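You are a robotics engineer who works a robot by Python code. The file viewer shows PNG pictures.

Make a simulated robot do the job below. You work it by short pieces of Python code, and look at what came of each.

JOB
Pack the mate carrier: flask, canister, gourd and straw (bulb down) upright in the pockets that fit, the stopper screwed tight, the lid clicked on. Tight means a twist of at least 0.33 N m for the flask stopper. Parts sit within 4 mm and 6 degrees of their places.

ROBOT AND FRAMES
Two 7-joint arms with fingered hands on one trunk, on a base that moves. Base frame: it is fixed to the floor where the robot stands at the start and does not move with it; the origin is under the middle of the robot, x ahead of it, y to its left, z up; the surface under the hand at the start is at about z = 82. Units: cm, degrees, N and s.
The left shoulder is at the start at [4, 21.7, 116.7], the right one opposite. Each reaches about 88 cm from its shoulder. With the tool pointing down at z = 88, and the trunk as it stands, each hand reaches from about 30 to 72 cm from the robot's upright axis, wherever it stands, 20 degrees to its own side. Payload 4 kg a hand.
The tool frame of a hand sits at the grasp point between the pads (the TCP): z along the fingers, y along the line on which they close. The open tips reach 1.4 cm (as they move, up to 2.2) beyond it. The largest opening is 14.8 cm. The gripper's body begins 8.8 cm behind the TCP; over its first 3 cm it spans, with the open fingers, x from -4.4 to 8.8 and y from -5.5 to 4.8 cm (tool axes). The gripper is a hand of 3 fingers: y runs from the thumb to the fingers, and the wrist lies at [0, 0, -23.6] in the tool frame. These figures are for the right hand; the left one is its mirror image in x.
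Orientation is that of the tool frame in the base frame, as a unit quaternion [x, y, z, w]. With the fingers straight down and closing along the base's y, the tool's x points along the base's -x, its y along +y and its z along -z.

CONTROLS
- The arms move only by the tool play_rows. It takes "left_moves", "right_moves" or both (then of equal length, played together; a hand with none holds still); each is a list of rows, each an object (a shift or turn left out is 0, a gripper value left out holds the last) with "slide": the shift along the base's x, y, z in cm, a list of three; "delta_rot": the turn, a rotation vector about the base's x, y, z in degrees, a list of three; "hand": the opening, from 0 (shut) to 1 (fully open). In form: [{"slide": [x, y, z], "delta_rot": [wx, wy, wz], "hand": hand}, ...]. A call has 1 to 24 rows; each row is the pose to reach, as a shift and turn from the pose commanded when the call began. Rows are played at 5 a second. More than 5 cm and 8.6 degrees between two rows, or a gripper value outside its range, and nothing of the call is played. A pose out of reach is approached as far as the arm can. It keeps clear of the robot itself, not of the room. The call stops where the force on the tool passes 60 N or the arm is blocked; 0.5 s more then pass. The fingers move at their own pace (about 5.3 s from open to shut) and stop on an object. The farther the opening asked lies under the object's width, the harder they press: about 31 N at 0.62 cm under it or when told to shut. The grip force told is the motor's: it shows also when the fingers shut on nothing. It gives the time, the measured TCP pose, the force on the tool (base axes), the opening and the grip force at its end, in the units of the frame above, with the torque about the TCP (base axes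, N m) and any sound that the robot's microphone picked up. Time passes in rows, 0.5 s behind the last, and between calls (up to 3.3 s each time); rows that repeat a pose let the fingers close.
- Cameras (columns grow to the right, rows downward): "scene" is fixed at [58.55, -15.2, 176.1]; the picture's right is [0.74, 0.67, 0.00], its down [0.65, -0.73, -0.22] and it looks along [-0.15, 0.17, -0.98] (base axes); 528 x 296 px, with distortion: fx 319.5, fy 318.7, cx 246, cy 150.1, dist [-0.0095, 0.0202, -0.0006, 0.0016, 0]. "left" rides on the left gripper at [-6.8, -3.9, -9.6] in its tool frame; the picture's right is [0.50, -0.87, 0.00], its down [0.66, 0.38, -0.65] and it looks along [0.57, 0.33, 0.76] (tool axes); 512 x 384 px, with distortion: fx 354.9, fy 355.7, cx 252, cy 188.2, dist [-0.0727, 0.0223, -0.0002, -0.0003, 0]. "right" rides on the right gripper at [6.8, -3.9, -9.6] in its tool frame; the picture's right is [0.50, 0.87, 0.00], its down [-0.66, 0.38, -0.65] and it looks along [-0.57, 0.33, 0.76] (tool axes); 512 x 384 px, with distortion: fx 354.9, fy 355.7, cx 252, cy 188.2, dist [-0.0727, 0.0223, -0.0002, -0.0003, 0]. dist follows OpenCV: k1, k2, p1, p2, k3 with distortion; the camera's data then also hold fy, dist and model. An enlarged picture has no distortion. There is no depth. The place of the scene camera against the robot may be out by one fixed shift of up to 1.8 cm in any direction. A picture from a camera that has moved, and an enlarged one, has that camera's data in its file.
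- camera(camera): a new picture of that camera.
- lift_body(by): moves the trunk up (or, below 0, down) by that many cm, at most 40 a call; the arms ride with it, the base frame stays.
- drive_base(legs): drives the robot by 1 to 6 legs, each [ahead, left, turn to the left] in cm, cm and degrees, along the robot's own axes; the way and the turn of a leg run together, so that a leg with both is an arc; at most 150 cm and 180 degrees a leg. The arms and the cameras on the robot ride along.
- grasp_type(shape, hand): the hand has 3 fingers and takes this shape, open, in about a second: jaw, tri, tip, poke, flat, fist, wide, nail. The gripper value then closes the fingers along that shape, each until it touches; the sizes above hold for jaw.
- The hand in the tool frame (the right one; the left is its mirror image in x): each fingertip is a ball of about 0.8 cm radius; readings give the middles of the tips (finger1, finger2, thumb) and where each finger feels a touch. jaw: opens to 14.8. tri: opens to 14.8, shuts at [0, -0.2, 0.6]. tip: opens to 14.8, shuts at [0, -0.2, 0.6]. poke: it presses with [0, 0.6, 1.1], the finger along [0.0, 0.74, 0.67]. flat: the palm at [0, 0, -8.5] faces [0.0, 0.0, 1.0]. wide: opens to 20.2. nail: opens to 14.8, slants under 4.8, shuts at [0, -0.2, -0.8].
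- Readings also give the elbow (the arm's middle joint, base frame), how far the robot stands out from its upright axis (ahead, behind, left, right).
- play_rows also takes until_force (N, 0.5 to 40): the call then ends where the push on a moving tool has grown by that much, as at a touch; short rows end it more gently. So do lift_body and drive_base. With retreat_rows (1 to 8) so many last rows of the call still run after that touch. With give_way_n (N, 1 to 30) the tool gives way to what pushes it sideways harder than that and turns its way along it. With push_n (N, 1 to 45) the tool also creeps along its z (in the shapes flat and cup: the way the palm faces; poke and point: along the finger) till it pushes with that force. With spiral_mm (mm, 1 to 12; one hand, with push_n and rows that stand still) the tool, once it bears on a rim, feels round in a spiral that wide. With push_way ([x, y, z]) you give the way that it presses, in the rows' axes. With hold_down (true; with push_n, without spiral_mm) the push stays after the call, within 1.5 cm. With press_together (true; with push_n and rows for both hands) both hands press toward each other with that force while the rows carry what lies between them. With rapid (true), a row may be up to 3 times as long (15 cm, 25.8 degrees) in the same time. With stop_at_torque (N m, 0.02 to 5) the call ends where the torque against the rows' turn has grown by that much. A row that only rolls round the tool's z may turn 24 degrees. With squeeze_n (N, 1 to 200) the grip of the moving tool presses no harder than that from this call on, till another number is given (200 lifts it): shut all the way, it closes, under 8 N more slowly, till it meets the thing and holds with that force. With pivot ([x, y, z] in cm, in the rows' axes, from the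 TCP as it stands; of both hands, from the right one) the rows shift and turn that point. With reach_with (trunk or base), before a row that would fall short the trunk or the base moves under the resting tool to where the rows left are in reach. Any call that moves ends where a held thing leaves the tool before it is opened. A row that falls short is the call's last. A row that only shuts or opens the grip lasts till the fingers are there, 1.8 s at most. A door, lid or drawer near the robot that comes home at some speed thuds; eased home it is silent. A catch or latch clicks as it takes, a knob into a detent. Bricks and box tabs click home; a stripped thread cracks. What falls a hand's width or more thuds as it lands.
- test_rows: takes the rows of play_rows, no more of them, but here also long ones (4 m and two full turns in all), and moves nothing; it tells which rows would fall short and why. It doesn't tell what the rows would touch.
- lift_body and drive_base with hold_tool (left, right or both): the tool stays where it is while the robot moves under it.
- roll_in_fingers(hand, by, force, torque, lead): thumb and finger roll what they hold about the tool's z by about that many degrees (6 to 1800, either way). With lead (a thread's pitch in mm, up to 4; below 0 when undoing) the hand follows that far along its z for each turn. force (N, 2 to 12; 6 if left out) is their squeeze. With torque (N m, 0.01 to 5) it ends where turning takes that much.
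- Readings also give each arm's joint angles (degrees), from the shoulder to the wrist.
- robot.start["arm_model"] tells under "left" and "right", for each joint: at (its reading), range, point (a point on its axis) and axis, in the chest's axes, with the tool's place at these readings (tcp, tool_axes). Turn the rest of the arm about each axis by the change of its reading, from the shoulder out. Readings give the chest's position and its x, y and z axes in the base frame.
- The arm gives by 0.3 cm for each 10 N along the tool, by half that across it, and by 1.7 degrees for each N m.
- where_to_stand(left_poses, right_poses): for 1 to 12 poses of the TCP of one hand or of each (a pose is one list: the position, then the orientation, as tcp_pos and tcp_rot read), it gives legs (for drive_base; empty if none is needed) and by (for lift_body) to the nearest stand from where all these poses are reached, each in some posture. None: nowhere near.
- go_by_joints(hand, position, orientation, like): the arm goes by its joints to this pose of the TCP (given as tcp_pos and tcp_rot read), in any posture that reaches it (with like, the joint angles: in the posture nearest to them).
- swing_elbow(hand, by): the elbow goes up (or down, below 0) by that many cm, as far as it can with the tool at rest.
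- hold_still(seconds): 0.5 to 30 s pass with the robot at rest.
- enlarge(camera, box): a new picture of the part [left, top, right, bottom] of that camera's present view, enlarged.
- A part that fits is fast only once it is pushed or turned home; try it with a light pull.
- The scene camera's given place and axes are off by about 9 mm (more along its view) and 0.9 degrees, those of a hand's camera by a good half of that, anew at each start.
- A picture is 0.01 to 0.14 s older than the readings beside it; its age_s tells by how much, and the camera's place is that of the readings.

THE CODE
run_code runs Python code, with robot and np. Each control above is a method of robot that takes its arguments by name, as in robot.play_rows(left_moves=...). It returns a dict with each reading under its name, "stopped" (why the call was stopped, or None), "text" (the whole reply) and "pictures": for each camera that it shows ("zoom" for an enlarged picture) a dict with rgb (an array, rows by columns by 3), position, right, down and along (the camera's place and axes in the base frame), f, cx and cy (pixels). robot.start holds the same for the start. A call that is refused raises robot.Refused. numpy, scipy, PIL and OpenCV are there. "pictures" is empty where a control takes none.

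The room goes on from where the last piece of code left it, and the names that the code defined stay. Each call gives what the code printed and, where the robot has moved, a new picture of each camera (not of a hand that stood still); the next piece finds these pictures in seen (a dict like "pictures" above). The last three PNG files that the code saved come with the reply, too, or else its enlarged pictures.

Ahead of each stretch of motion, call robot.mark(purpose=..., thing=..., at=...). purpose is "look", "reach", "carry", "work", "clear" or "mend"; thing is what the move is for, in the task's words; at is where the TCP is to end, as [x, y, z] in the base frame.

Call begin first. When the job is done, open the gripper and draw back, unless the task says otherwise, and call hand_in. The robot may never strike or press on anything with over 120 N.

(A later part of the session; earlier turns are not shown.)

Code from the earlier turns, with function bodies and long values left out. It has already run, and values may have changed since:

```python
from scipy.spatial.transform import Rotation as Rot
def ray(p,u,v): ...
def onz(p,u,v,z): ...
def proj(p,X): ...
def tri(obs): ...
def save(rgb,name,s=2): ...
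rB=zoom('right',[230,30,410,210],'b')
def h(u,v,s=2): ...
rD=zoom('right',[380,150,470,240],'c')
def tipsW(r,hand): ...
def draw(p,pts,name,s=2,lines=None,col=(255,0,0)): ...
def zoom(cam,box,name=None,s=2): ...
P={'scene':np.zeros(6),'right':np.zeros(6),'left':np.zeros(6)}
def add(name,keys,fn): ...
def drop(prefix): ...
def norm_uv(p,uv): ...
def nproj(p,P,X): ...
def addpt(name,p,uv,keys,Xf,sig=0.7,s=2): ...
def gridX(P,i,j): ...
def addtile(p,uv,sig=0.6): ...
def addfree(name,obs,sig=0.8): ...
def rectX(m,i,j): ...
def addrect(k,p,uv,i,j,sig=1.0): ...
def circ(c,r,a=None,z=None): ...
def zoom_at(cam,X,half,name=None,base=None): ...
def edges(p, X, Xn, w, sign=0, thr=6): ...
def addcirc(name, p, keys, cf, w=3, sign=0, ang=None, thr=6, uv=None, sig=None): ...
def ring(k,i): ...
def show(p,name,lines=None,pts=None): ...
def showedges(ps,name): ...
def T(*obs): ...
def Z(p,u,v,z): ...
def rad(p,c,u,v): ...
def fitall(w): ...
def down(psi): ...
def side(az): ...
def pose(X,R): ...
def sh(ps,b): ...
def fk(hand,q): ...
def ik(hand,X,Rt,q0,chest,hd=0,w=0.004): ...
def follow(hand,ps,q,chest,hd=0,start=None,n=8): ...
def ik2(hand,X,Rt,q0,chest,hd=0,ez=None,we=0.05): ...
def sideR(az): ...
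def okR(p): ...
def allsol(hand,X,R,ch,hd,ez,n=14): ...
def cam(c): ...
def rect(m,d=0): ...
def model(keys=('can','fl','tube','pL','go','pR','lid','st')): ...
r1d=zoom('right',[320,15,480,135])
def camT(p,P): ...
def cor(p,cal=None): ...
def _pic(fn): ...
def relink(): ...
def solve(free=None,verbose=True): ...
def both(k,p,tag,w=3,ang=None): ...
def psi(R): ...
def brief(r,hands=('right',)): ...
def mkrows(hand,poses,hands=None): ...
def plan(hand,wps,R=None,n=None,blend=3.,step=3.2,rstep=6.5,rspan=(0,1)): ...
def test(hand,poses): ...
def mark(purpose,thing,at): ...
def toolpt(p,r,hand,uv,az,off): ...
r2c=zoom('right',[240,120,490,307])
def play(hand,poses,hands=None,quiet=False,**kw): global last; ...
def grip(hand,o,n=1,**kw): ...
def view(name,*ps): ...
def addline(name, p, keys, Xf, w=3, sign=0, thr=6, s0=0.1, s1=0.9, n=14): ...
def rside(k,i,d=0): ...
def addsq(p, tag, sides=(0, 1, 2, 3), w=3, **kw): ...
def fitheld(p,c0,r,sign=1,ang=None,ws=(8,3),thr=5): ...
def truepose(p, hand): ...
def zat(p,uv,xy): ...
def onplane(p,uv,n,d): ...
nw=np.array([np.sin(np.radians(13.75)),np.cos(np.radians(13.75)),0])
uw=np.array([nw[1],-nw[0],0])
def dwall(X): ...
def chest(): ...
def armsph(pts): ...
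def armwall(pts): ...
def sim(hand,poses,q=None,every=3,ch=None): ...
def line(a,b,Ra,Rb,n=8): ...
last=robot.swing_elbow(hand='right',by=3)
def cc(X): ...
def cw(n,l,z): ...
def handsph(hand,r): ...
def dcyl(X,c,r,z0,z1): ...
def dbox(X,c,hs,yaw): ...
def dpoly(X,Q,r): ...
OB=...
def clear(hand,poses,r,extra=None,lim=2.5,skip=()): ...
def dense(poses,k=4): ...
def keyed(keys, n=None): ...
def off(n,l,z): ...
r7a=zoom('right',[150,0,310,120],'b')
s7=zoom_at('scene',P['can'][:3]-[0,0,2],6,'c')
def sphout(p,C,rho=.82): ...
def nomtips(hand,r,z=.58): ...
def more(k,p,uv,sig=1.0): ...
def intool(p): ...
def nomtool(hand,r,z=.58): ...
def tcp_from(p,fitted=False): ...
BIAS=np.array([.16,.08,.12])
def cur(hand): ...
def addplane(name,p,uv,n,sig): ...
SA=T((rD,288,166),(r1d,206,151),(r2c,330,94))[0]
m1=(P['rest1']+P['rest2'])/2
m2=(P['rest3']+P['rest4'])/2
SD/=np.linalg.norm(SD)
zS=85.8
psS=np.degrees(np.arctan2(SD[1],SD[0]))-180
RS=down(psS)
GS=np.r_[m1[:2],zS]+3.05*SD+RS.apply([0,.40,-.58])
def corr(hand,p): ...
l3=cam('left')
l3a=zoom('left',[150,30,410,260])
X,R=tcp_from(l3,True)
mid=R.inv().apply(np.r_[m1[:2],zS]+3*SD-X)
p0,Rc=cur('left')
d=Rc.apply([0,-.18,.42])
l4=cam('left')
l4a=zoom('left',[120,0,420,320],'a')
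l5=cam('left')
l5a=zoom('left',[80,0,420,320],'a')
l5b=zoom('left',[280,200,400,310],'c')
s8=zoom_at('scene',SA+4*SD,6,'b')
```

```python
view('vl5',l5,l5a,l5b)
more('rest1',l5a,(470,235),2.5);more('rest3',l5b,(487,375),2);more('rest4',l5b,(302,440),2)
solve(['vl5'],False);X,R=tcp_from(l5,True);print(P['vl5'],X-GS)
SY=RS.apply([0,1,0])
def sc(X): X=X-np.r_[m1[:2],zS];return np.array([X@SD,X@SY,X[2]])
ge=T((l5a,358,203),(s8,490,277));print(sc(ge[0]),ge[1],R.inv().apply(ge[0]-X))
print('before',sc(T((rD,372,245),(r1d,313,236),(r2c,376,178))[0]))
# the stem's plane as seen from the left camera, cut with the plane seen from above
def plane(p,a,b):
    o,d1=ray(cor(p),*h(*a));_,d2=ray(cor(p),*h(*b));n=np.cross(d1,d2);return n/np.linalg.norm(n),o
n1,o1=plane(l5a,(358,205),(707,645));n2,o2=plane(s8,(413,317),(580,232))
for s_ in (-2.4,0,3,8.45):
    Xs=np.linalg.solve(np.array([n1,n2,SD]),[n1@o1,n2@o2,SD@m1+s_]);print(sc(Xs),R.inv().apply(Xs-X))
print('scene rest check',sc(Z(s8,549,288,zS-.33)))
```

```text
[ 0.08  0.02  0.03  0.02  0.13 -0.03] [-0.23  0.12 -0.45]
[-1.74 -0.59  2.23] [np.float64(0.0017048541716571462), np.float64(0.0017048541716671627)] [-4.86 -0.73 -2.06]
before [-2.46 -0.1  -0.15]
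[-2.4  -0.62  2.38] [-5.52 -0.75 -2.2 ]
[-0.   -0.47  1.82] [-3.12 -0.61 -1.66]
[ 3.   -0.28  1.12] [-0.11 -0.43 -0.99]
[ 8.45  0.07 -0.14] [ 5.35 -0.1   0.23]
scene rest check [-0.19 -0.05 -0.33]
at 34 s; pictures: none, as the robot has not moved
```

```python
p0,Rc=cur('left');d=.27*SY+[0,0,-.7]
mark('mend','straw',p0+d-BIAS)
play('left',[(p0+d*s,Rc) for s in (.33,.66,1,1,1,1)],[None,None,None,.9,1.4,1.8])
l6=cam('left');l6a=zoom('left',[80,0,420,320],'a');s9=zoom_at('scene',SA+4*SD,6,'b');print(tcp_from(l6)[0]-GS)
```

```text
t 36.1 stopped: None
left pos [48.46, 9.6, 85.24] psi -103.9 z [-0.003, -0.005, -1.0] F [0.0, -0.8, -0.7] T [0.03, 0.0, 0.01] open 1.77 grip 0.0
   tips [[-1.5, 0.85, 0.59], [1.42, 0.86, 0.61], [0.05, -1.66, 0.55]] q [90.9, 4.9, -106.0, 107.2, -120.0, 88.2, -108.9] elbow [54.91, 35.98, 116.7]
   left_mean force : [-0.22, -0.08, -0.15]
   right_mean force : [-0.29, -0.1, -0.28]
   left joints allow a turn about the tool's z of : [70.0, -310.0]
   chest [11.89, 19.92, 116.77]
   meas-target [ 0.02 -0.19 -0.03] meas-cmd [ 0.05 -0.15  0.16]
[ 0.11 -0.15 -1.18]
at 36 s; pictures: scene, left, a.png, b.png
```

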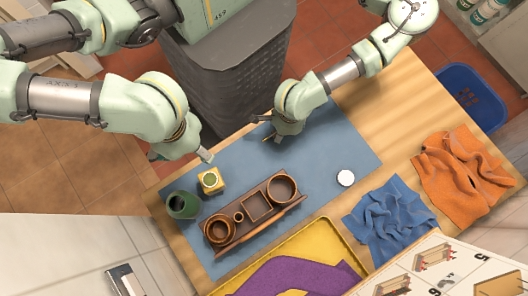

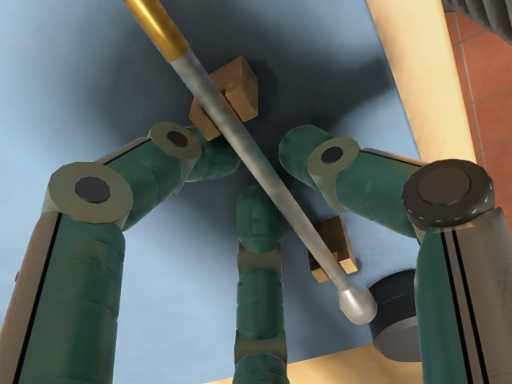

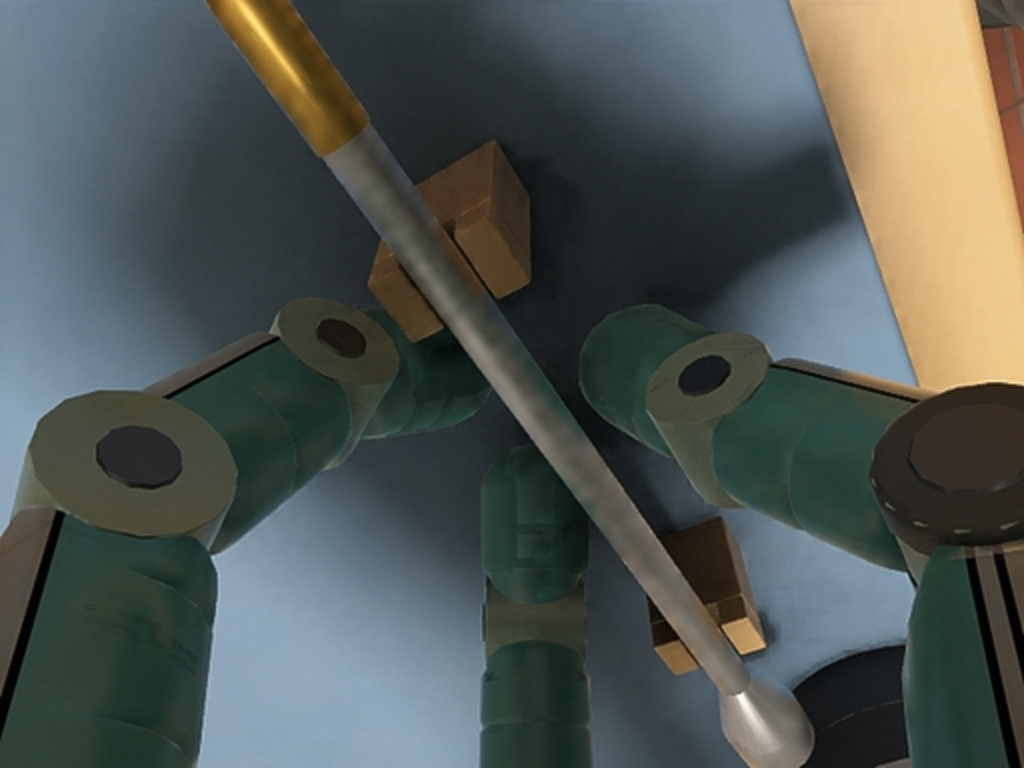

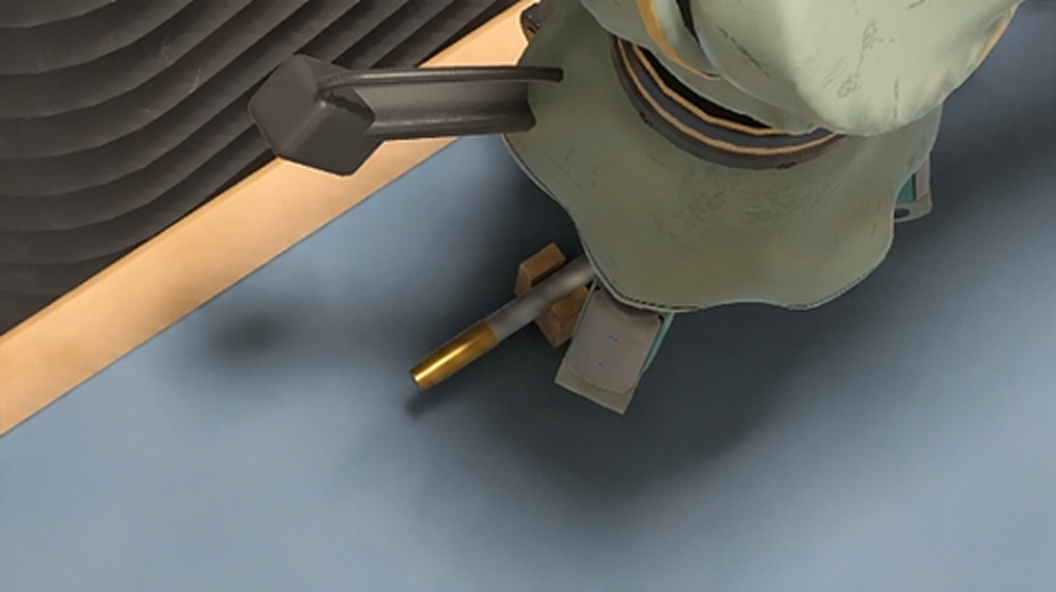

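```python
view('vl6',l6,l6a)
more('rest1',l6a,(494,256),2);more('rest2',l6a,(407,300),2);more('rest3',l6a,(742,635),2);more('rest4',l6a,(676,657),2)
solve(['vl6'],False);X6,R6=tcp_from(l6,True);print('now',sc(X6),'straw in tool',R6.inv().apply(np.r_[m1[:2],zS]+3*SD-X6))
pa={k:v for k,v in l4a.items() if k not in('_R','_g','view')};pa.update({k:l3a[k] for k in ('position','right','down','along')});pa['position']=np.array(pa['position'])+[.1,.2,0]
view('vla',pa);more('rest1',pa,(441,222),2);more('rest2',pa,(357,259),2);more('rest3',pa,(673,584),2);more('rest4',pa,(610,602),2)
solve(['vla'],False);Xa,Ra=tcp_from(pa,True);print('try 1',sc(Xa),Ra.inv().apply(np.r_[m1[:2],zS]+3*SD-Xa))
Xb,Rb_=tcp_from(l5,True);print('try 2',sc(Xb),Rb_.inv().apply(np.r_[m1[:2],zS]+3*SD-Xb))
n1,o1=plane(l6a,(347,140),(734,685));n2,o2=plane(s9,(418,379),(590,268))
for s_ in (-2.4,0,3,8.45):
    Xs=np.linalg.solve(np.array([n1,n2,SD]),[n1@o1,n2@o2,SD@m1+s_]);print(sc(Xs), sc(np.linalg.solve(np.array([n1,SY,SD]),[n1@o1,SY@m1,SD@m1+s_])))
print('tip',sc(Z(s9,418,379,zS)))
```

```text
now [ 3.06  0.49 -0.55] straw in tool [-0.07 -0.49 -0.55]
try 1 [3.04 0.33 0.7 ] [-0.04 -0.33  0.69]
try 2 [3.11 0.14 0.13] [-0.11 -0.14  0.13]
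[-2.4   0.1  -0.15] [-2.4   0.    0.11]
[ 0.    0.12 -0.18] [ 0.   -0.    0.14]
[ 3.    0.14 -0.22] [ 3.   -0.    0.17]
[ 8.45  0.18 -0.28] [8.45 0.   0.23]
tip [-4.18  0.11  0.  ]
at 36 s; pictures: none, as the robot has not moved
```

```python
p0,Rc=cur('left');d=-.14*SY+[0,0,1.14]
mark('mend','straw',p0+d-BIAS)
play('left',[(p0+d*s,Rc) for s in (.5,1)])
l7=cam('left');l7a=zoom('left',[80,0,420,320],'a');print(sc(tcp_from(l7)[0]))
```

```text
t 37.1 stopped: None
left pos [48.36, 9.78, 86.29] psi -103.9 z [-0.003, -0.005, -1.0] F [0.1, -0.7, 0.4] T [0.01, 0.03, 0.01] open 1.83 grip 0.0
   tips [[-1.5, 0.85, 0.59], [1.42, 0.86, 0.61], [0.05, -1.66, 0.55]] q [92.1, 5.1, -105.2, 108.1, -119.0, 88.9, -108.8] elbow [54.91, 36.3, 117.27]
   left joints allow a turn about the tool's z of : [70.0, -310.0]
   chest [11.89, 19.91, 116.77]
   meas-target [ 0.04  0.15 -0.09] meas-cmd [ 0.09 -0.    0.07]
[2.9  0.41 0.61]
at 37 s; pictures: scene, left, a.png
```

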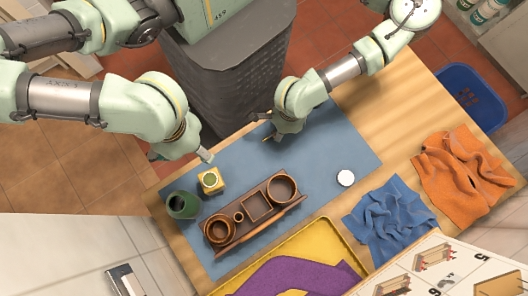

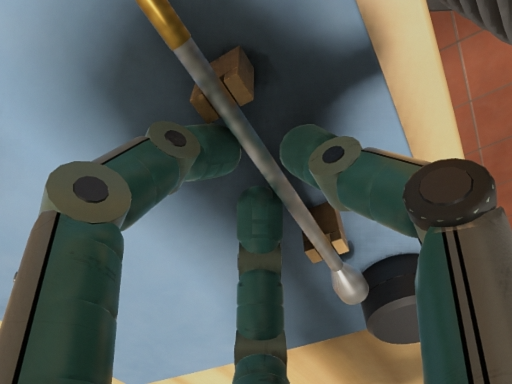

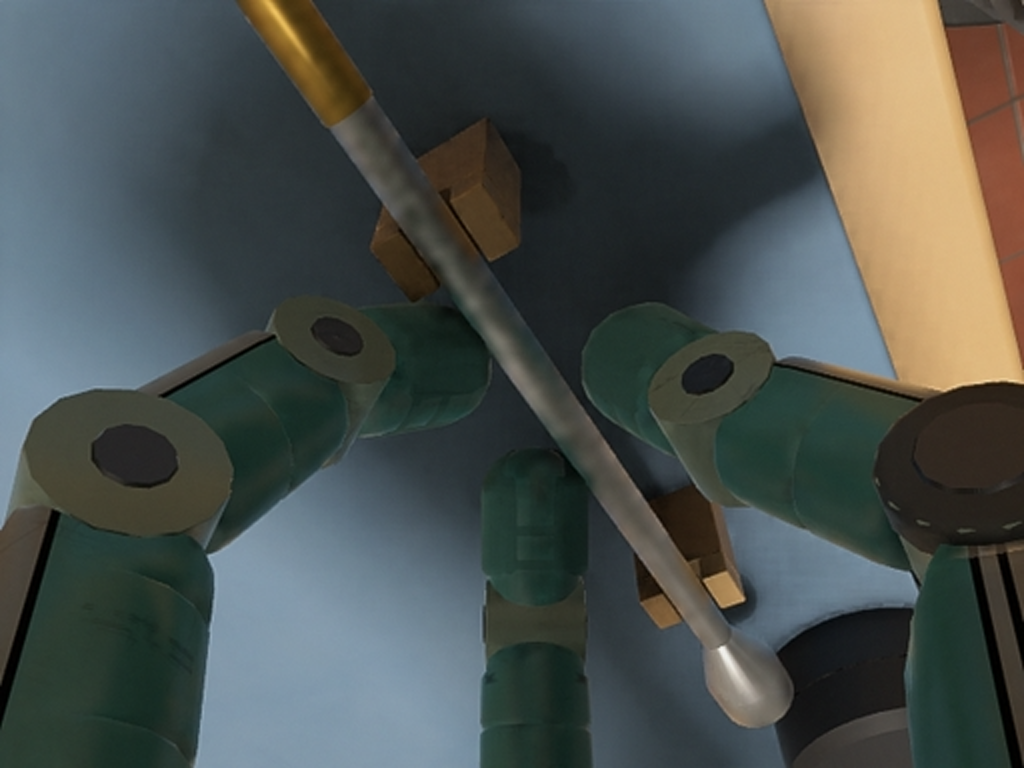

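```python
view('vl7',l7,l7a)
more('rest1',l7a,(486,222),2);more('rest2',l7a,(405,263),2);more('rest3',l7a,(724,589),2);more('rest4',l7a,(661,611),2)
solve(['vl7'],False);X7,R7=tcp_from(l7,True);print('now',sc(X7))
if .45<sc(X7)[2]<.68:
    mark('reach','straw',cur('left')[0]-BIAS)
    grip('left',0,1,squeeze_n=7)
    l8=cam('left');l8a=zoom('left',[80,0,420,320],'a');zoom('left',[205,110,335,210],'b')
```

```text
now [3.04 0.33 0.61]
t 38.6 stopped: None
left pos [48.37, 9.79, 86.31] psi -103.9 z [-0.003, -0.005, -1.0] F [0.8, -0.2, 1.6] T [-0.03, -0.01, -0.02] open 0.51 grip 7.3
   tips [[-0.66, 0.55, 0.6], [0.55, 0.5, 0.43], [0.02, -1.27, 0.61]] q [92.1, 5.1, -105.2, 108.1, -119.0, 88.9, -108.9] elbow [54.91, 36.3, 117.27]
   left_mean force : [0.64, -0.22, 0.5]
   left_touch : [None, None, [0.0, -0.72, 0.8]]
   right_mean force : [0.11, 0.08, -0.03]
   left joints allow a turn about the tool's z of : [70.0, -310.0]
   chest [11.9, 19.91, 116.77]
   meas-target [0.01 0.01 0.02] meas-cmd [0.1  0.01 0.09]
at 39 s; pictures: scene, left, a.png, b.png
```

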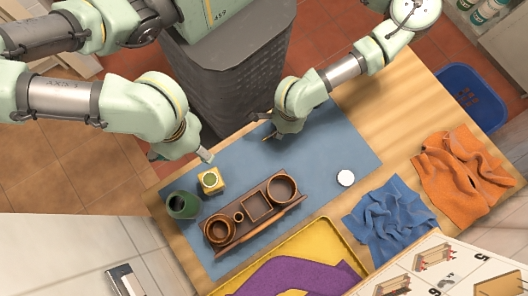

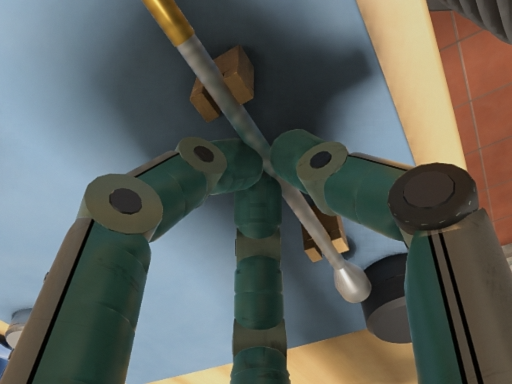

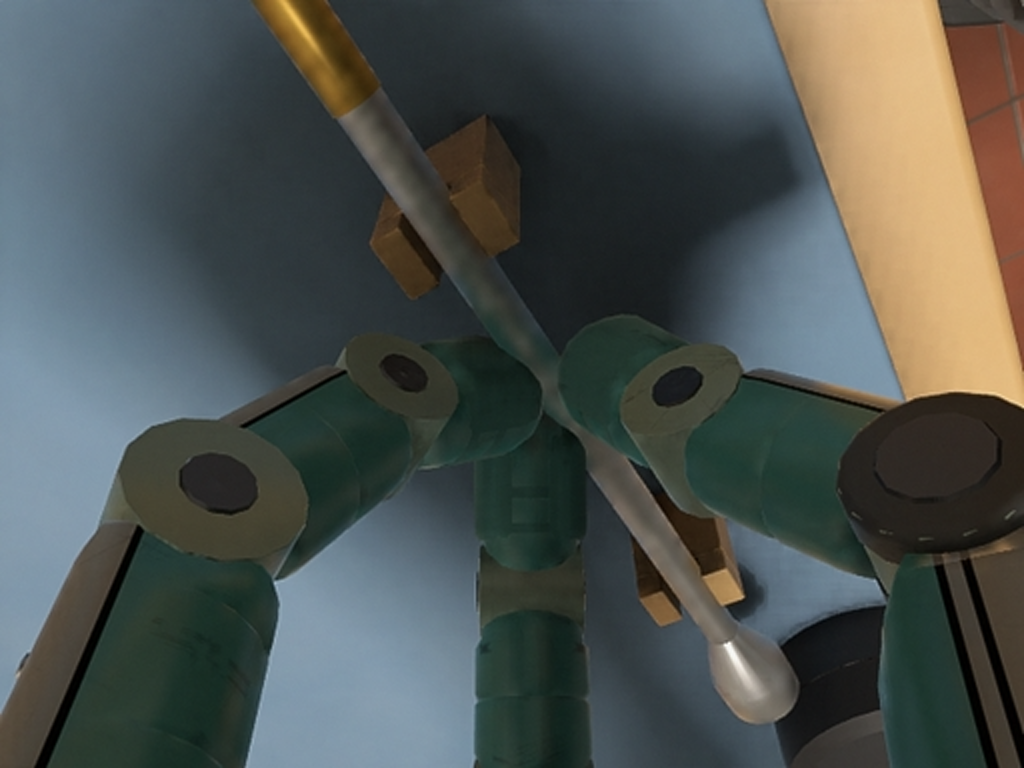

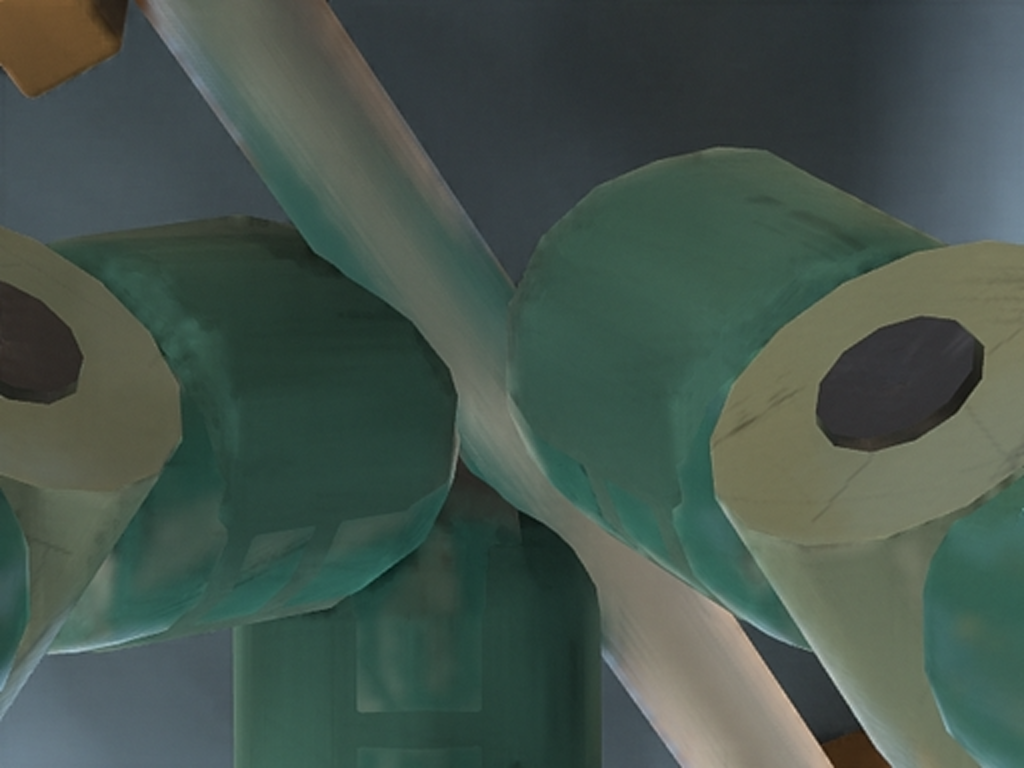

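```python
p0,Rc=cur('left');tb=P['tube']
mark('carry','straw',np.r_[tb[:2],96]-BIAS)
play('left',[(p0+[0,0,z],Rc) for z in (.3,.8,1.3)])
l9=cam('left');l9a=zoom('left',[80,0,420,320],'a');s10=zoom_at('scene',SA+4*SD,6,'b')
```

```text
t 40.0 stopped: stopped in row 3 (left hand): the held thing left the tool; the commanded pose is now the measured one
left pos [48.24, 9.83, 87.62] psi -103.9 z [-0.003, -0.005, -1.0] F [0.5, 0.4, -0.3] T [-0.01, 0.0, 0.01] open 0.11 grip 0.0
   tips [[-0.69, 0.31, 0.58], [0.53, 0.37, 0.6], [-0.03, -1.05, 0.5]] q [93.5, 5.3, -104.3, 108.7, -117.8, 89.6, -109.1] elbow [54.97, 36.31, 118.33]
   left joints allow a turn about the tool's z of : [70.0, -310.0]
   stopped in row 3 (left hand) : the held thing left the tool; the commanded pose is now the measured one
   chest [11.89, 19.92, 116.77]
   meas-target [-0.13  0.04  0.01] meas-cmd [0. 0. 0.]
at 40 s; pictures: scene, left, a.png, b.png
```

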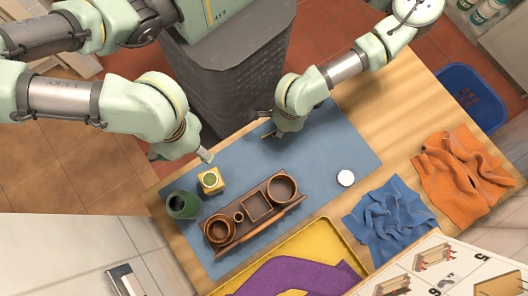

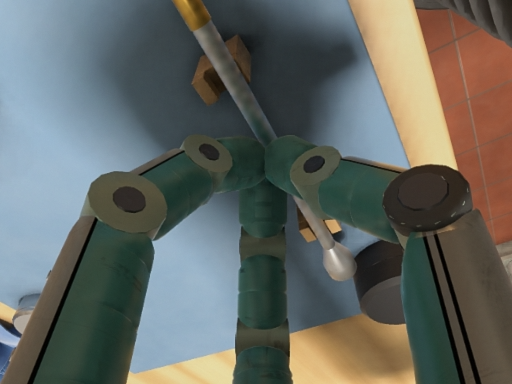

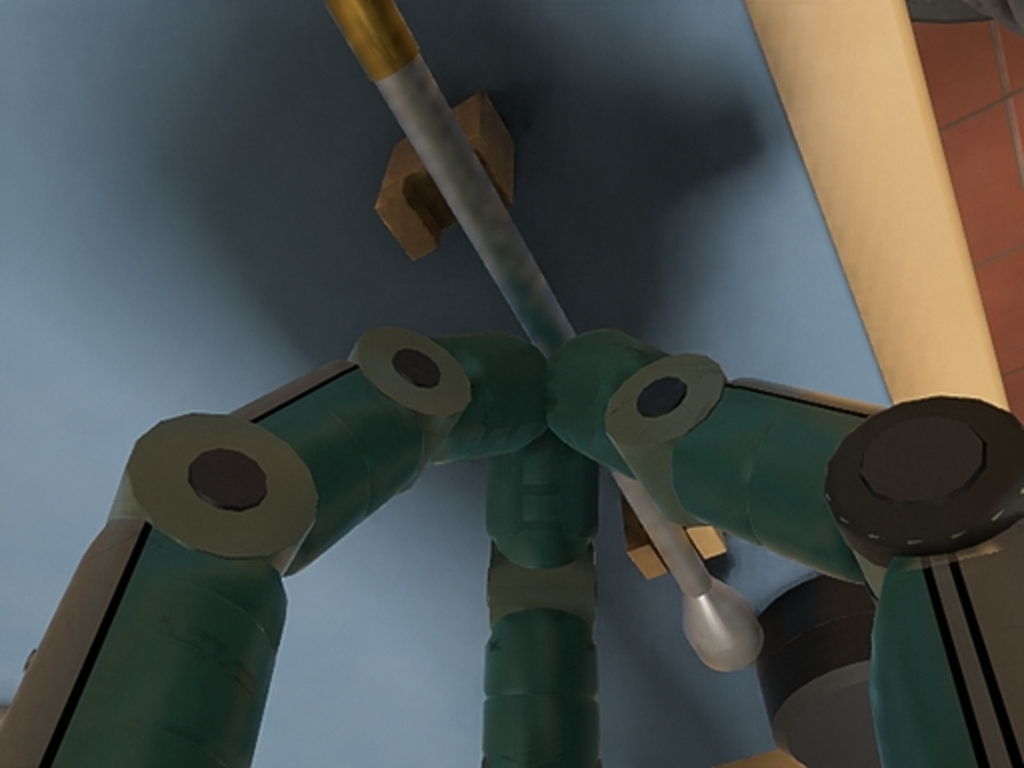

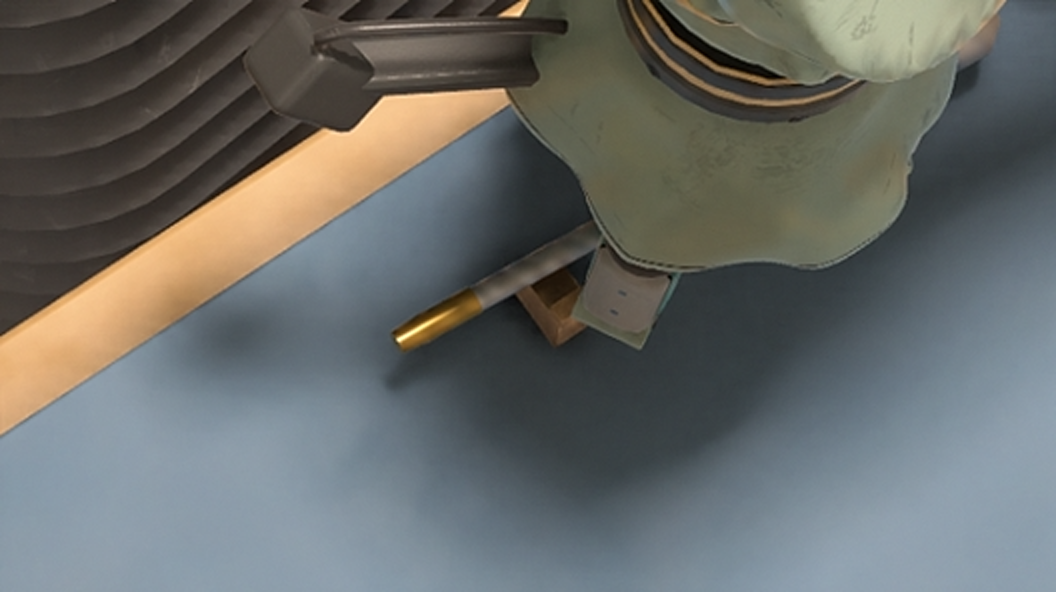

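```python
l10=cam('left');l10a=zoom('left',[80,0,420,320],'a');s11=zoom_at('scene',SA+4*SD,6,'b')
print(np.abs(np.array(l10a['rgb'],float)-l9a['rgb']).mean())
view('vl10',l10,l10a)
more('rest2',l10a,(407,228),2.5);more('rest3',l10a,(707,541),2.5);more('rest4',l10a,(647,563),2)
solve(['vl10'],False);X,R=tcp_from(l10,True);print('now',sc(X))
n1,o1=plane(l10a,(398,68),(698,590));n2,o2=plane(s11,(398,341),(595,233))
for s_ in (-2.4,0,3,8.45):
    Xs=np.linalg.solve(np.array([n1,n2,SD]),[n1@o1,n2@o2,SD@m1+s_]);print(sc(Xs))
```

```text
5.723171657986111
now [3.01 0.21 1.89]
[-2.4  -0.7   0.57]
[-0.   -0.53  0.42]
[ 3.   -0.32  0.25]
[ 8.45  0.06 -0.08]
at 40 s; pictures: a.png, b.png
```

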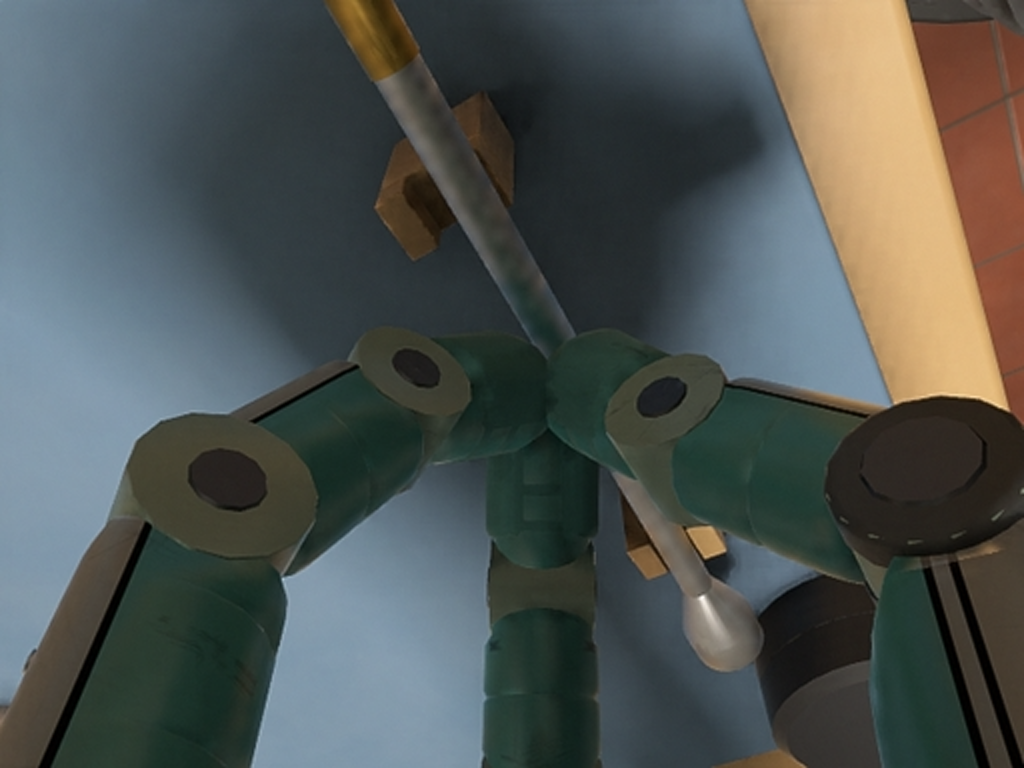

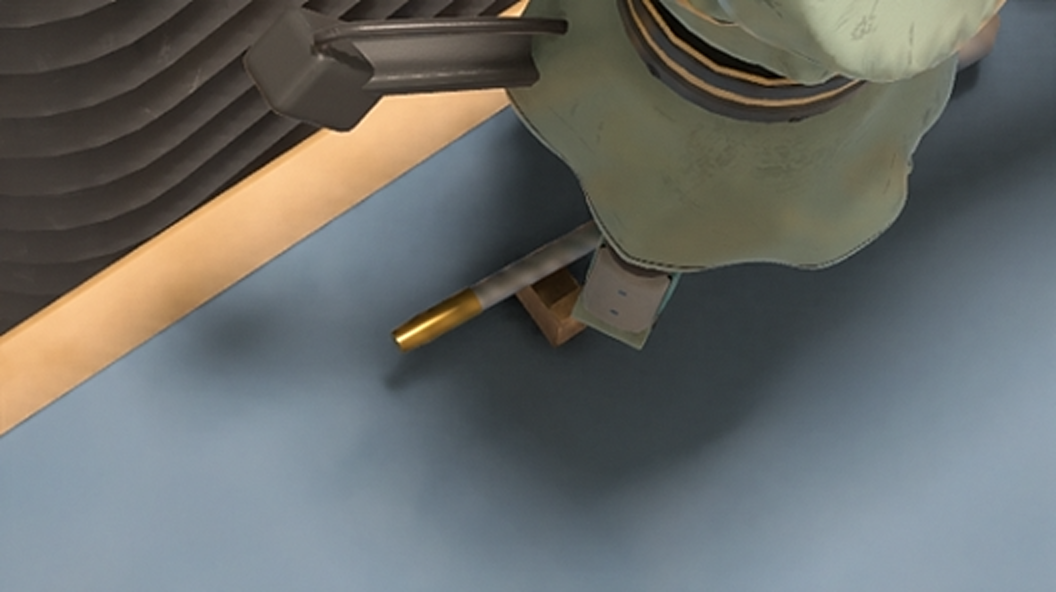

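```python
p0,Rc=cur('left')
ds=[(0,0),(0,-.6),(.05,-1.15),(.35,-1.15),(.65,-1.15),(.9,-1.15),(.9,-1.15),(.5,-.7),(.3,1.0)]
mark('mend','straw',p0+[0,0,1]-BIAS)
play('left',[(p0+a*SY+[0,0,b],Rc) for a,b in ds],2.8)
l11=cam('left');l11a=zoom('left',[80,0,420,320],'a');s12=zoom_at('scene',SA+4*SD,6,'b')
```

```text
t 42.9 stopped: None
left pos [48.45, 9.63, 88.5] psi -103.9 z [-0.003, -0.005, -1.0] F [0.5, 0.5, 1.2] T [0.01, -0.01, 0.0] open 2.8 grip 0.0
   tips [[-1.93, 1.03, 0.56], [1.98, 1.14, 0.53], [0.0, -2.19, 0.58]] q [94.7, 5.4, -103.8, 108.4, -116.4, 89.9, -109.9] elbow [54.79, 36.5, 119.29]
   left joints allow a turn about the tool's z of : [60.0, -310.0]
   chest [11.88, 19.92, 116.77]
   meas-target [-0.08 -0.13 -0.12] meas-cmd [-0.08 -0.13 -0.12]
at 43 s; pictures: scene, left, a.png, b.png
```

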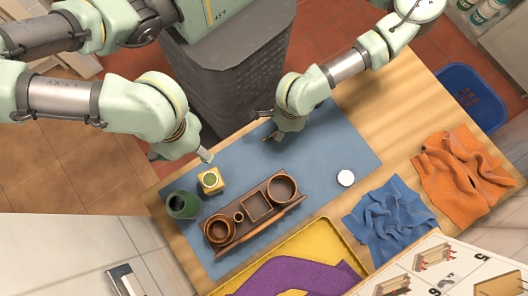

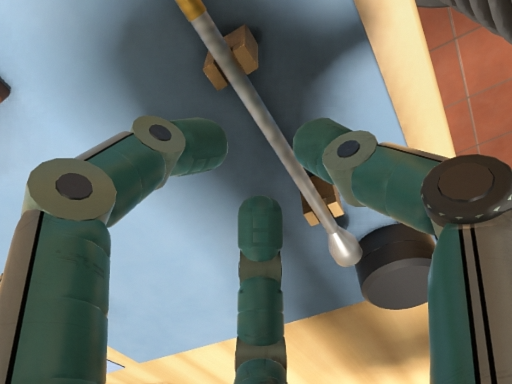

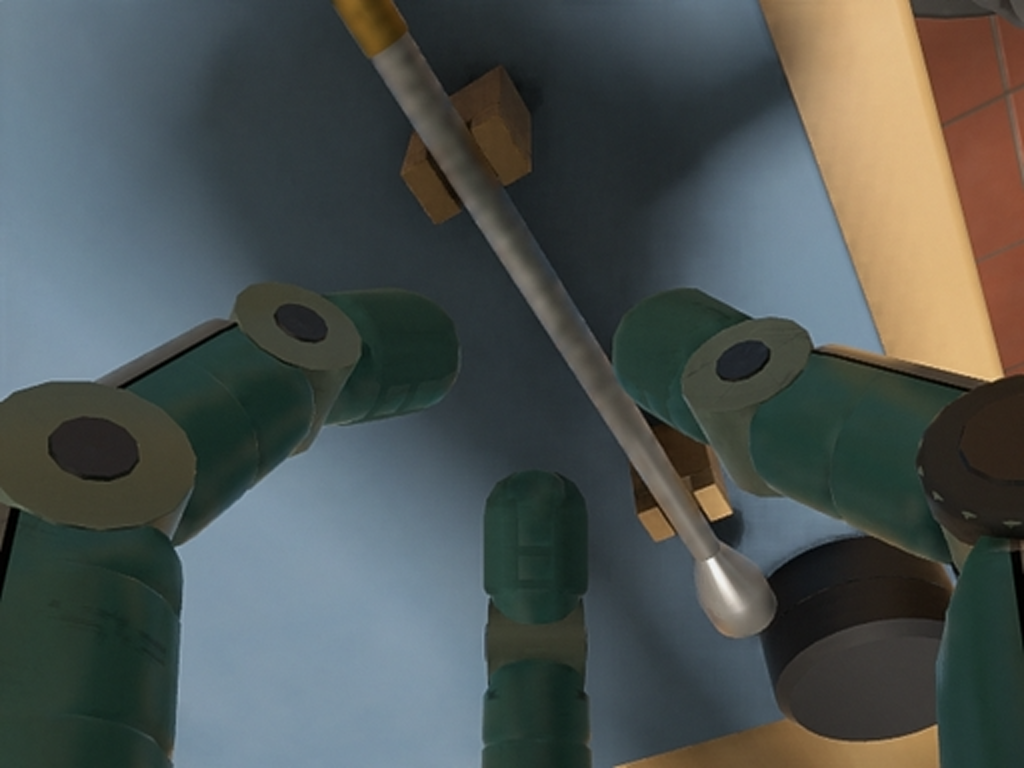

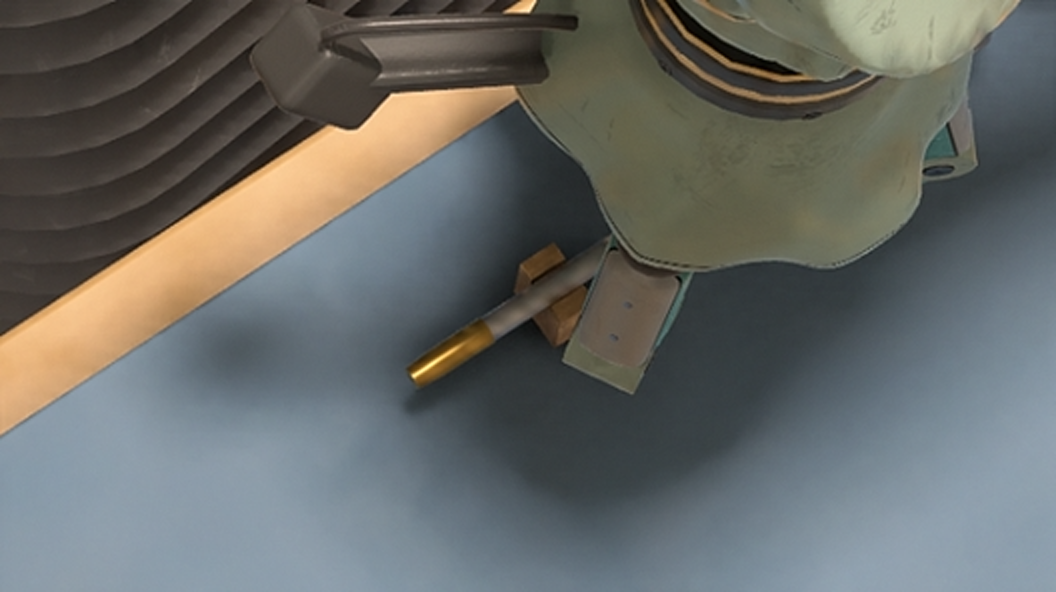

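```python
OB['flask']=lambda X:np.minimum(dcyl(X,P['fl'],3.3,83,100.8),dcyl(X,P['fl'],2.1,83,P['fl'][2]))
OB['can']=lambda X:np.minimum(dbox(X,np.r_[P['can'][:2],87.6],[2.73,2.73,4.55],-23.4),dcyl(X,P['can'],2.05,83,P['can'][2]))
OB['table']=lambda X:dbox(X,uw*(37+40)+nw*23+[0,0,63.1],[40,47.5,20],-13.75)
OB['straw']=lambda X:np.minimum(dpoly(X,np.array([SA,SA+17*SD]),.35),np.minimum(dbox(X,np.r_[m1[:2],84.5],[.4,.93,1.35],psS),dbox(X,np.r_[m2[:2],84.5],[.4,.93,1.35],psS)))
# canister's turn
P['cb']=np.r_[P['can'][:2],91.95,-23.4,2.72]
for w in (4,2.5):
    for i in (0,3): addline('l_cb_s%d'%i,s7,['cb'],rside('cb',i),w,0)
    for i in (1,): addline('l_cb_r%d'%i,r7a,['cb'],rside('cb',i),w,0)
    addline('l_cb_r2',rB,['cb'],rside('cb',2),w+2,0,s0=.55);addline('l_cb_r3',r7a,['cb'],rside('cb',2),w+2,0,s0=.6)
    solve(['cb'],False)
print(P['cb'],P['can'],P['sq'])
cbb=P['cb'].copy();cbb[2]=P['mat'][2]+.1
show(r7a,'a',[rect(P['cb']),rect(cbb),circ(P['can'],2.1,z=92.15)])
c,hd=chest();ch2=(c+[2.8,11.4,0],hd)
for a in range(-30,330,10): print(a,clear('right',[(np.r_[P['can'][:2],z],down(a)) for z in np.arange(93.8,104,1)],3.05,skip=('can',),lim=3))
def chuck(e,roll,yaw=0):
    d=Rot.from_euler('z',yaw,degrees=True).apply(SD);z=d*np.cos(np.radians(e))+[0,0,-np.sin(np.radians(e))]
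    x=np.cross([0,0,-1.],z);x/=np.linalg.norm(x);return Rot.from_matrix(np.stack([x,np.cross(z,x),z],1))*Rot.from_euler('z',roll,degrees=True)
for roll in (0,120,-120):
    Rk=chuck(22,roll);print(roll,'camera',Rk.apply([6.8,-3.9,-9.6]),clear('right',[(SA+2*SD,Rk)],2.,skip=('can','flask')))
    for q,el in allsol('right',SA+2*SD,Rk,*ch2,120,n=8): print('  ',q.round(0),el.round(0))
```

```text
[ 44.25 -15.5   92.16 -24.2    2.76] [ 44.26 -15.49  93.55   1.78   2.04] [ 57.56 -12.13  89.49 -14.45   3.25]
-30 {'flask': (0.55, 0)}
-20 {'flask': (-0.29, 0)}
-10 {'flask': (-0.9, 0)}
0 {'flask': (-1.12, 0)}
10 {'flask': (-0.87, 0)}
20 {'flask': (-0.24, 0)}
30 {'flask': (0.61, 0)}
40 {'flask': (-0.51, 0)}
50 {'flask': (-0.91, 0)}
60 {'flask': (-0.91, 0)}
70 {'flask': (-0.91, 0)}
80 {'flask': (-0.47, 0)}
90 {'flask': (0.55, 0)}
100 {'flask': (-0.29, 0)}
110 {'flask': (-0.9, 0)}
120 {'flask': (-1.12, 0)}
130 {'flask': (-0.87, 0)}
140 {'flask': (-0.24, 0)}
150 {'flask': (0.61, 0)}
160 {'flask': (1.58, 2)}
170 {'flask': (2.58, 0)}
180 {}
190 {'flask': (2.52, 2)}
200 {'flask': (1.51, 0)}
210 {'flask': (0.55, 0)}
220 {'flask': (-0.29, 0)}
230 {'flask': (-0.9, 0)}
240 {'flask': (-1.12, 0)}
250 {'flask': (-0.87, 0)}
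260 {'flask': (-0.24, 0)}
270 {'flask': (0.61, 0)}
280 {'flask': (1.58, 2)}
290 {'flask': (2.58, 0)}
300 {}
310 {'flask': (2.52, 2)}
320 {'flask': (1.51, 0)}
0 camera [ 4.84 -8.84  7.21] {'pL': (2.19, 0), 'table': (0.32, 0), 'straw': (0.46, 0)}
   [  95.   68. -145.  108.   -3.   47. -152.] [ 25. -26. 116.]
   [  95.   68. -145.  108. -159.  -47.   53.] [ 25. -26. 116.]
   [ 32.  74. -64. 108. 162. -53.  92.] [ 18. -26. 107.]
120 camera [ -2.84 -11.49  -3.67] {'table': (-3.15, 0), 'straw': (0.46, 0)}
   [  95.   68. -145.  108.   -3.   47.  -32.] [ 25. -26. 116.]
   [  32.   74.  -64.  108.  162.  -53. -148.] [ 18. -26. 107.]
-120 camera [-8.35 -5.6   7.25] {'table': (0.32, 0), 'straw': (0.46, 0)}
   [  95.   68. -145.  108. -159.  -47.  -67.] [ 25. -26. 116.]
   [ 32.  74. -64. 108. 162. -53. -28.] [ 18. -26. 107.]
   [  95.   68. -145.  108.   -3.   47.   88.] [ 25. -26. 116.]
at 43 s; pictures: a.png
```

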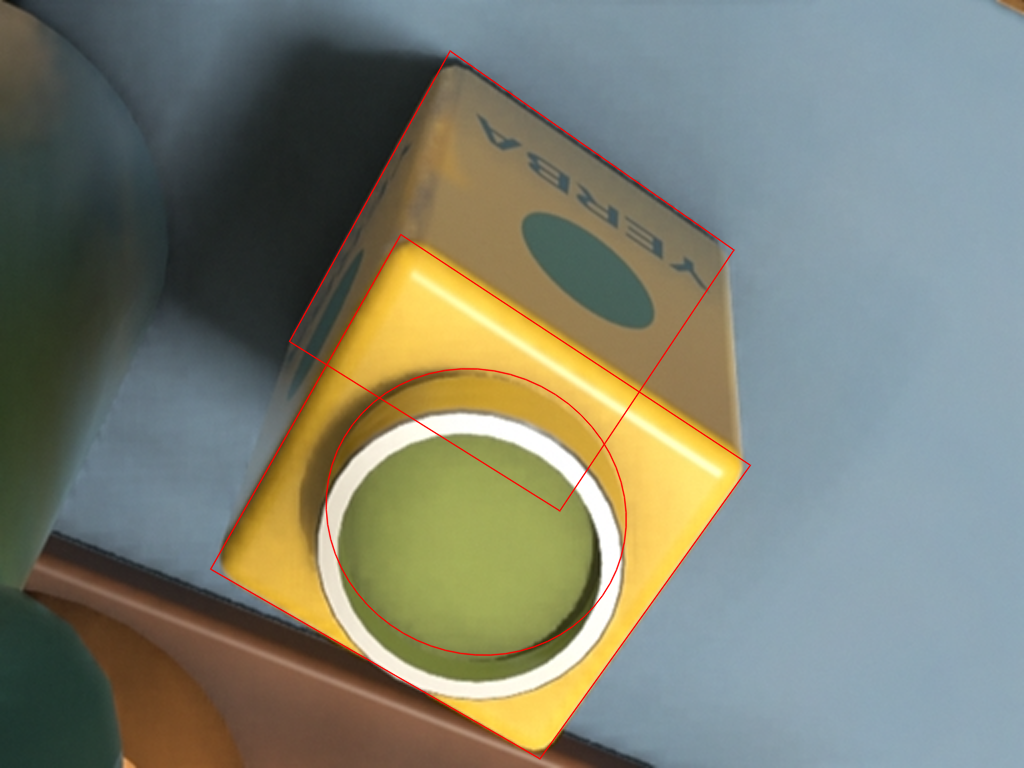

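```python
LID=P['lid'][:3].copy();CAN=P['can'][:3].copy()
for psl,pss in ((154.25,254),(-85.75,14)):
  for ez in (132,):
    q0=np.array([120,5,-110,60,-90,90,-40 if psl>0 else 150])
    qb,e,pts=ik2('right',np.r_[LID[:2],99],down(psl),q0,*ch2,ez=ez);print('lid pre',qb.round(0),e,pts[3])
    K=[(np.r_[LID[:2],99],psl),(np.r_[LID[:2],84.8],psl),(np.r_[LID[:2],97],psl),([55,0,100],psl),([45,-14,104],psl),(np.r_[CAN[:2],94],psl),(np.r_[CAN[:2],106],psl),(np.r_[P['sq'][:2],106],pss),(np.r_[P['sq'][:2],95],pss),(np.r_[P['sq'][:2],108],pss),(np.r_[P['fl'][:2],108],pss-70),(np.r_[P['fl'][:2],100],pss-70),(np.r_[P['fl'][:2],113],pss-70),(np.r_[P['pL'][:2],113],pss-70),(np.r_[P['pL'][:2],101],pss-70)]
    pp=[]
    for a,b in zip(K[:-1],K[1:]): pp+=line(a[0],b[0],down(a[1]),down(b[1]),5)
    sim('right',pp,q=qb,every=5,ch=ch2)
    if psl>0: qlid=qb
def jpath(hand,qa,qb,ch,n=11,pr=True):
    Rb=Rot.from_euler('z',ch[1],degrees=True);out=[]
    for s in np.linspace(0,1,n):
        x,R,pts=fk(hand,np.array(qa)*(1-s)+np.array(qb)*s);W=Rb.apply(pts)+ch[0];X=Rb.apply(x)+ch[0];Rt=Rb*Rot.from_matrix(R);out.append((X,Rt))
        if pr: print(X.round(1),Rt.apply([0,0,1]),'elb',W[3].round(0),'wall %.1f'%armwall(W))
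    return out
o=jpath('right',last['right_joint angles'],qlid,ch2);print(clear('right',o,4.3,lim=8))
```

```text
lid pre [ 118.   11. -138.   70.  -68.   78.  -57.] 0.0002499093948603898 [ 47.17  -0.07 131.86]
4 [71.1 10.9 84.8] [ 103.   10. -138.   69.  -74.   65.  -48.] err 0.00 elbow [ 50.  -0. 123.] wall 30.1
9 [71.1 10.9 97. ] [ 115.   12. -136.   71.  -71.   77.  -55.] err 0.00 elbow [ 48.  -1. 130.] wall 29.2
14 [ 55.   0. 100.] [ 136.   37. -146.  112.  -80.   68.  -42.] err 0.00 elbow [ 35. -14. 137.] wall 14.1
19 [ 45. -14. 104.] [ 152.   69. -146.  117. -103.  103.  -67.] err 0.00 elbow [ 19. -25. 129.] wall 9.2
24 [ 44.3 -15.5  94. ] [ 139.   75. -146.  119. -112.   92.  -62.] err 0.00 elbow [ 19. -26. 124.] wall 8.0
29 [ 44.3 -15.5 106. ] [ 146.   74. -132.  115. -112.  118.  -76.] err 0.00 elbow [ 19. -26. 126.] wall 8.4
34 [ 57.6 -12.1 106. ] [ 135.   49. -138.   93.  -91.   95. -171.] err 0.15 elbow [ 31. -19. 133.] wall 9.8
39 [ 57.6 -12.1  95. ] [ 123.   51. -139.   97.  -94.   80. -162.] err 0.00 elbow [ 33. -21. 128.] wall 8.0
44 [ 57.6 -12.1 108. ] [ 138.   48. -139.   93.  -90.   96. -171.] err 0.73 elbow [ 30. -19. 135.] wall 10.4
49 [ 44.2 -24.6 108. ] [ 158.   74. -146.   98. -116.  122. -127.] err 0.00 elbow [ 17. -26. 127.] wall 4.1
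54 [ 44.2 -24.6 100. ] [ 149.   79. -146.  103. -116.  110. -119.] err 0.00 elbow [ 16. -27. 123.] wall 3.8
59 [ 44.2 -24.6 113. ] [ 160.   70. -144.   93. -117.  130. -134.] err 0.00 elbow [ 17. -25. 129.] wall 4.3
64 [ 59.5  -4.6 113. ] [ 131.   43. -120.   89.  -98.  111. -100.] err 0.00 elbow [ 34. -16. 134.] wall 11.9
69 [ 59.5  -4.6 101. ] [ 121.   46. -124.   98.  -97.   92.  -86.] err 0.00 elbow [ 36. -18. 130.] wall 10.0
min wall 3.8
lid pre [  88.   19.  -74.   70. -144.  130.  170.] 0.07057365637832096 [ 48.89  -4.78 116.48]
4 [71.1 10.9 84.8] [  70.   18.  -67.   69. -156.  121.  171.] err 0.00 elbow [ 47.  -4. 106.] wall 26.2
9 [71.1 10.9 97. ] [  82.   18.  -68.   71. -154.  135.  166.] err 0.00 elbow [ 49.  -4. 113.] wall 25.8
14 [ 55.   0. 100.] [  79.   48.  -61.  112. -148.  146.  171.] err 0.00 elbow [ 38. -19. 113.] wall 8.9
19 [ 45. -14. 104.] [  82.   74.  -59.  117. -140.  146.  152.] err 0.00 elbow [ 22. -26. 117.] wall 7.1
24 [ 44.3 -15.5  94. ] [  61.   79.  -56.  119. -133.  121.  165.] err 0.00 elbow [ 19. -27. 114.] wall 7.7
29 [ 44.3 -15.5 106. ] [  87.   76.  -62.  115. -141.  151.  146.] err 0.00 elbow [ 21. -27. 118.] wall 7.1
34 [ 57.6 -12.1 106. ] [ 101.   57.  -83.   92. -133.  134.   55.] err 0.00 elbow [ 33. -22. 122.] wall 6.3
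39 [ 57.6 -12.1  95. ] [  86.   59.  -81.   97. -131.  118.   66.] err 0.00 elbow [ 32. -23. 116.] wall 5.8
44 [ 57.6 -12.1 108. ] [ 106.   56.  -87.   91. -131.  135.   54.] err 0.00 elbow [ 33. -22. 123.] wall 6.6
49 [ 44.2 -24.6 108. ] [ 108.   80.  -84.   98. -145.  150.   96.] err 0.00 elbow [ 19. -27. 120.] wall 3.6
54 [ 44.2 -24.6 100. ] [  94.   83.  -82.  103. -132.  127.  113.] err 0.00 elbow [ 17. -27. 118.] wall 3.6
59 [ 44.2 -24.6 113. ] [ 125.   76.  -96.   93. -151.  162.   85.] err 0.00 elbow [ 20. -26. 123.] wall 3.7
64 [ 59.5  -4.6 113. ] [ 103.   45.  -73.   89. -148.  156.  118.] err 0.00 elbow [ 38. -18. 124.] wall 10.3
69 [ 59.5  -4.6 101. ] [  82.   47.  -64.   98. -150.  145.  129.] err 0.00 elbow [ 38. -19. 115.] wall 9.0
min wall 3.6
[ 41.2  -2.5 111.5] [ 0.01 -0.   -1.  ] elb [ 19. -18. 140.] wall 17.4
[ 41.7  -7.4 110.8] [ 0.11  0.21 -0.97] elb [ 13. -23. 135.] wall 14.0
[ 42.7 -10.2 108. ] [ 0.21  0.42 -0.89] elb [ 11. -25. 127.] wall 8.9
[ 45.1  -9.9 103.9] [ 0.25  0.6  -0.76] elb [ 12. -27. 120.] wall 5.0
[48.9 -6.6 99.9] [ 0.21  0.74 -0.64] elb [ 16. -27. 113.] wall 4.1
[53.1 -0.8 96.8] [ 0.12  0.82 -0.56] elb [ 23. -26. 110.] wall 5.0
[56.7  6.1 94.8] [-0.02  0.83 -0.56] elb [ 31. -23. 109.] wall 6.6
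[59.5 12.  93.4] [-0.14  0.75 -0.64] elb [ 38. -19. 112.] wall 9.7
[62.1 15.2 92.7] [-0.2   0.58 -0.79] elb [ 44. -13. 117.] wall 16.1
[65.9 14.6 93.8] [-0.16  0.33 -0.93] elb [ 47.  -7. 124.] wall 22.9
[71.1 10.9 99. ] [ 0. -0. -1.] elb [ 47.  -0. 132.] wall 29.6
{'flask': (1.54, 4), 'can': (2.19, 5), 'tube': (5.02, 5), 'pL': (-0.55, 6), 'sq': (2.75, 6), 'handle': (2.51, 6), 'back': (-0.37, 7), 'gourd': (6.34, 5), 'base': (7.2, 6), 'straw': (7.53, 6), 'table': (5.92, 8)}
at 43 s; pictures: none, as the robot has not moved
```

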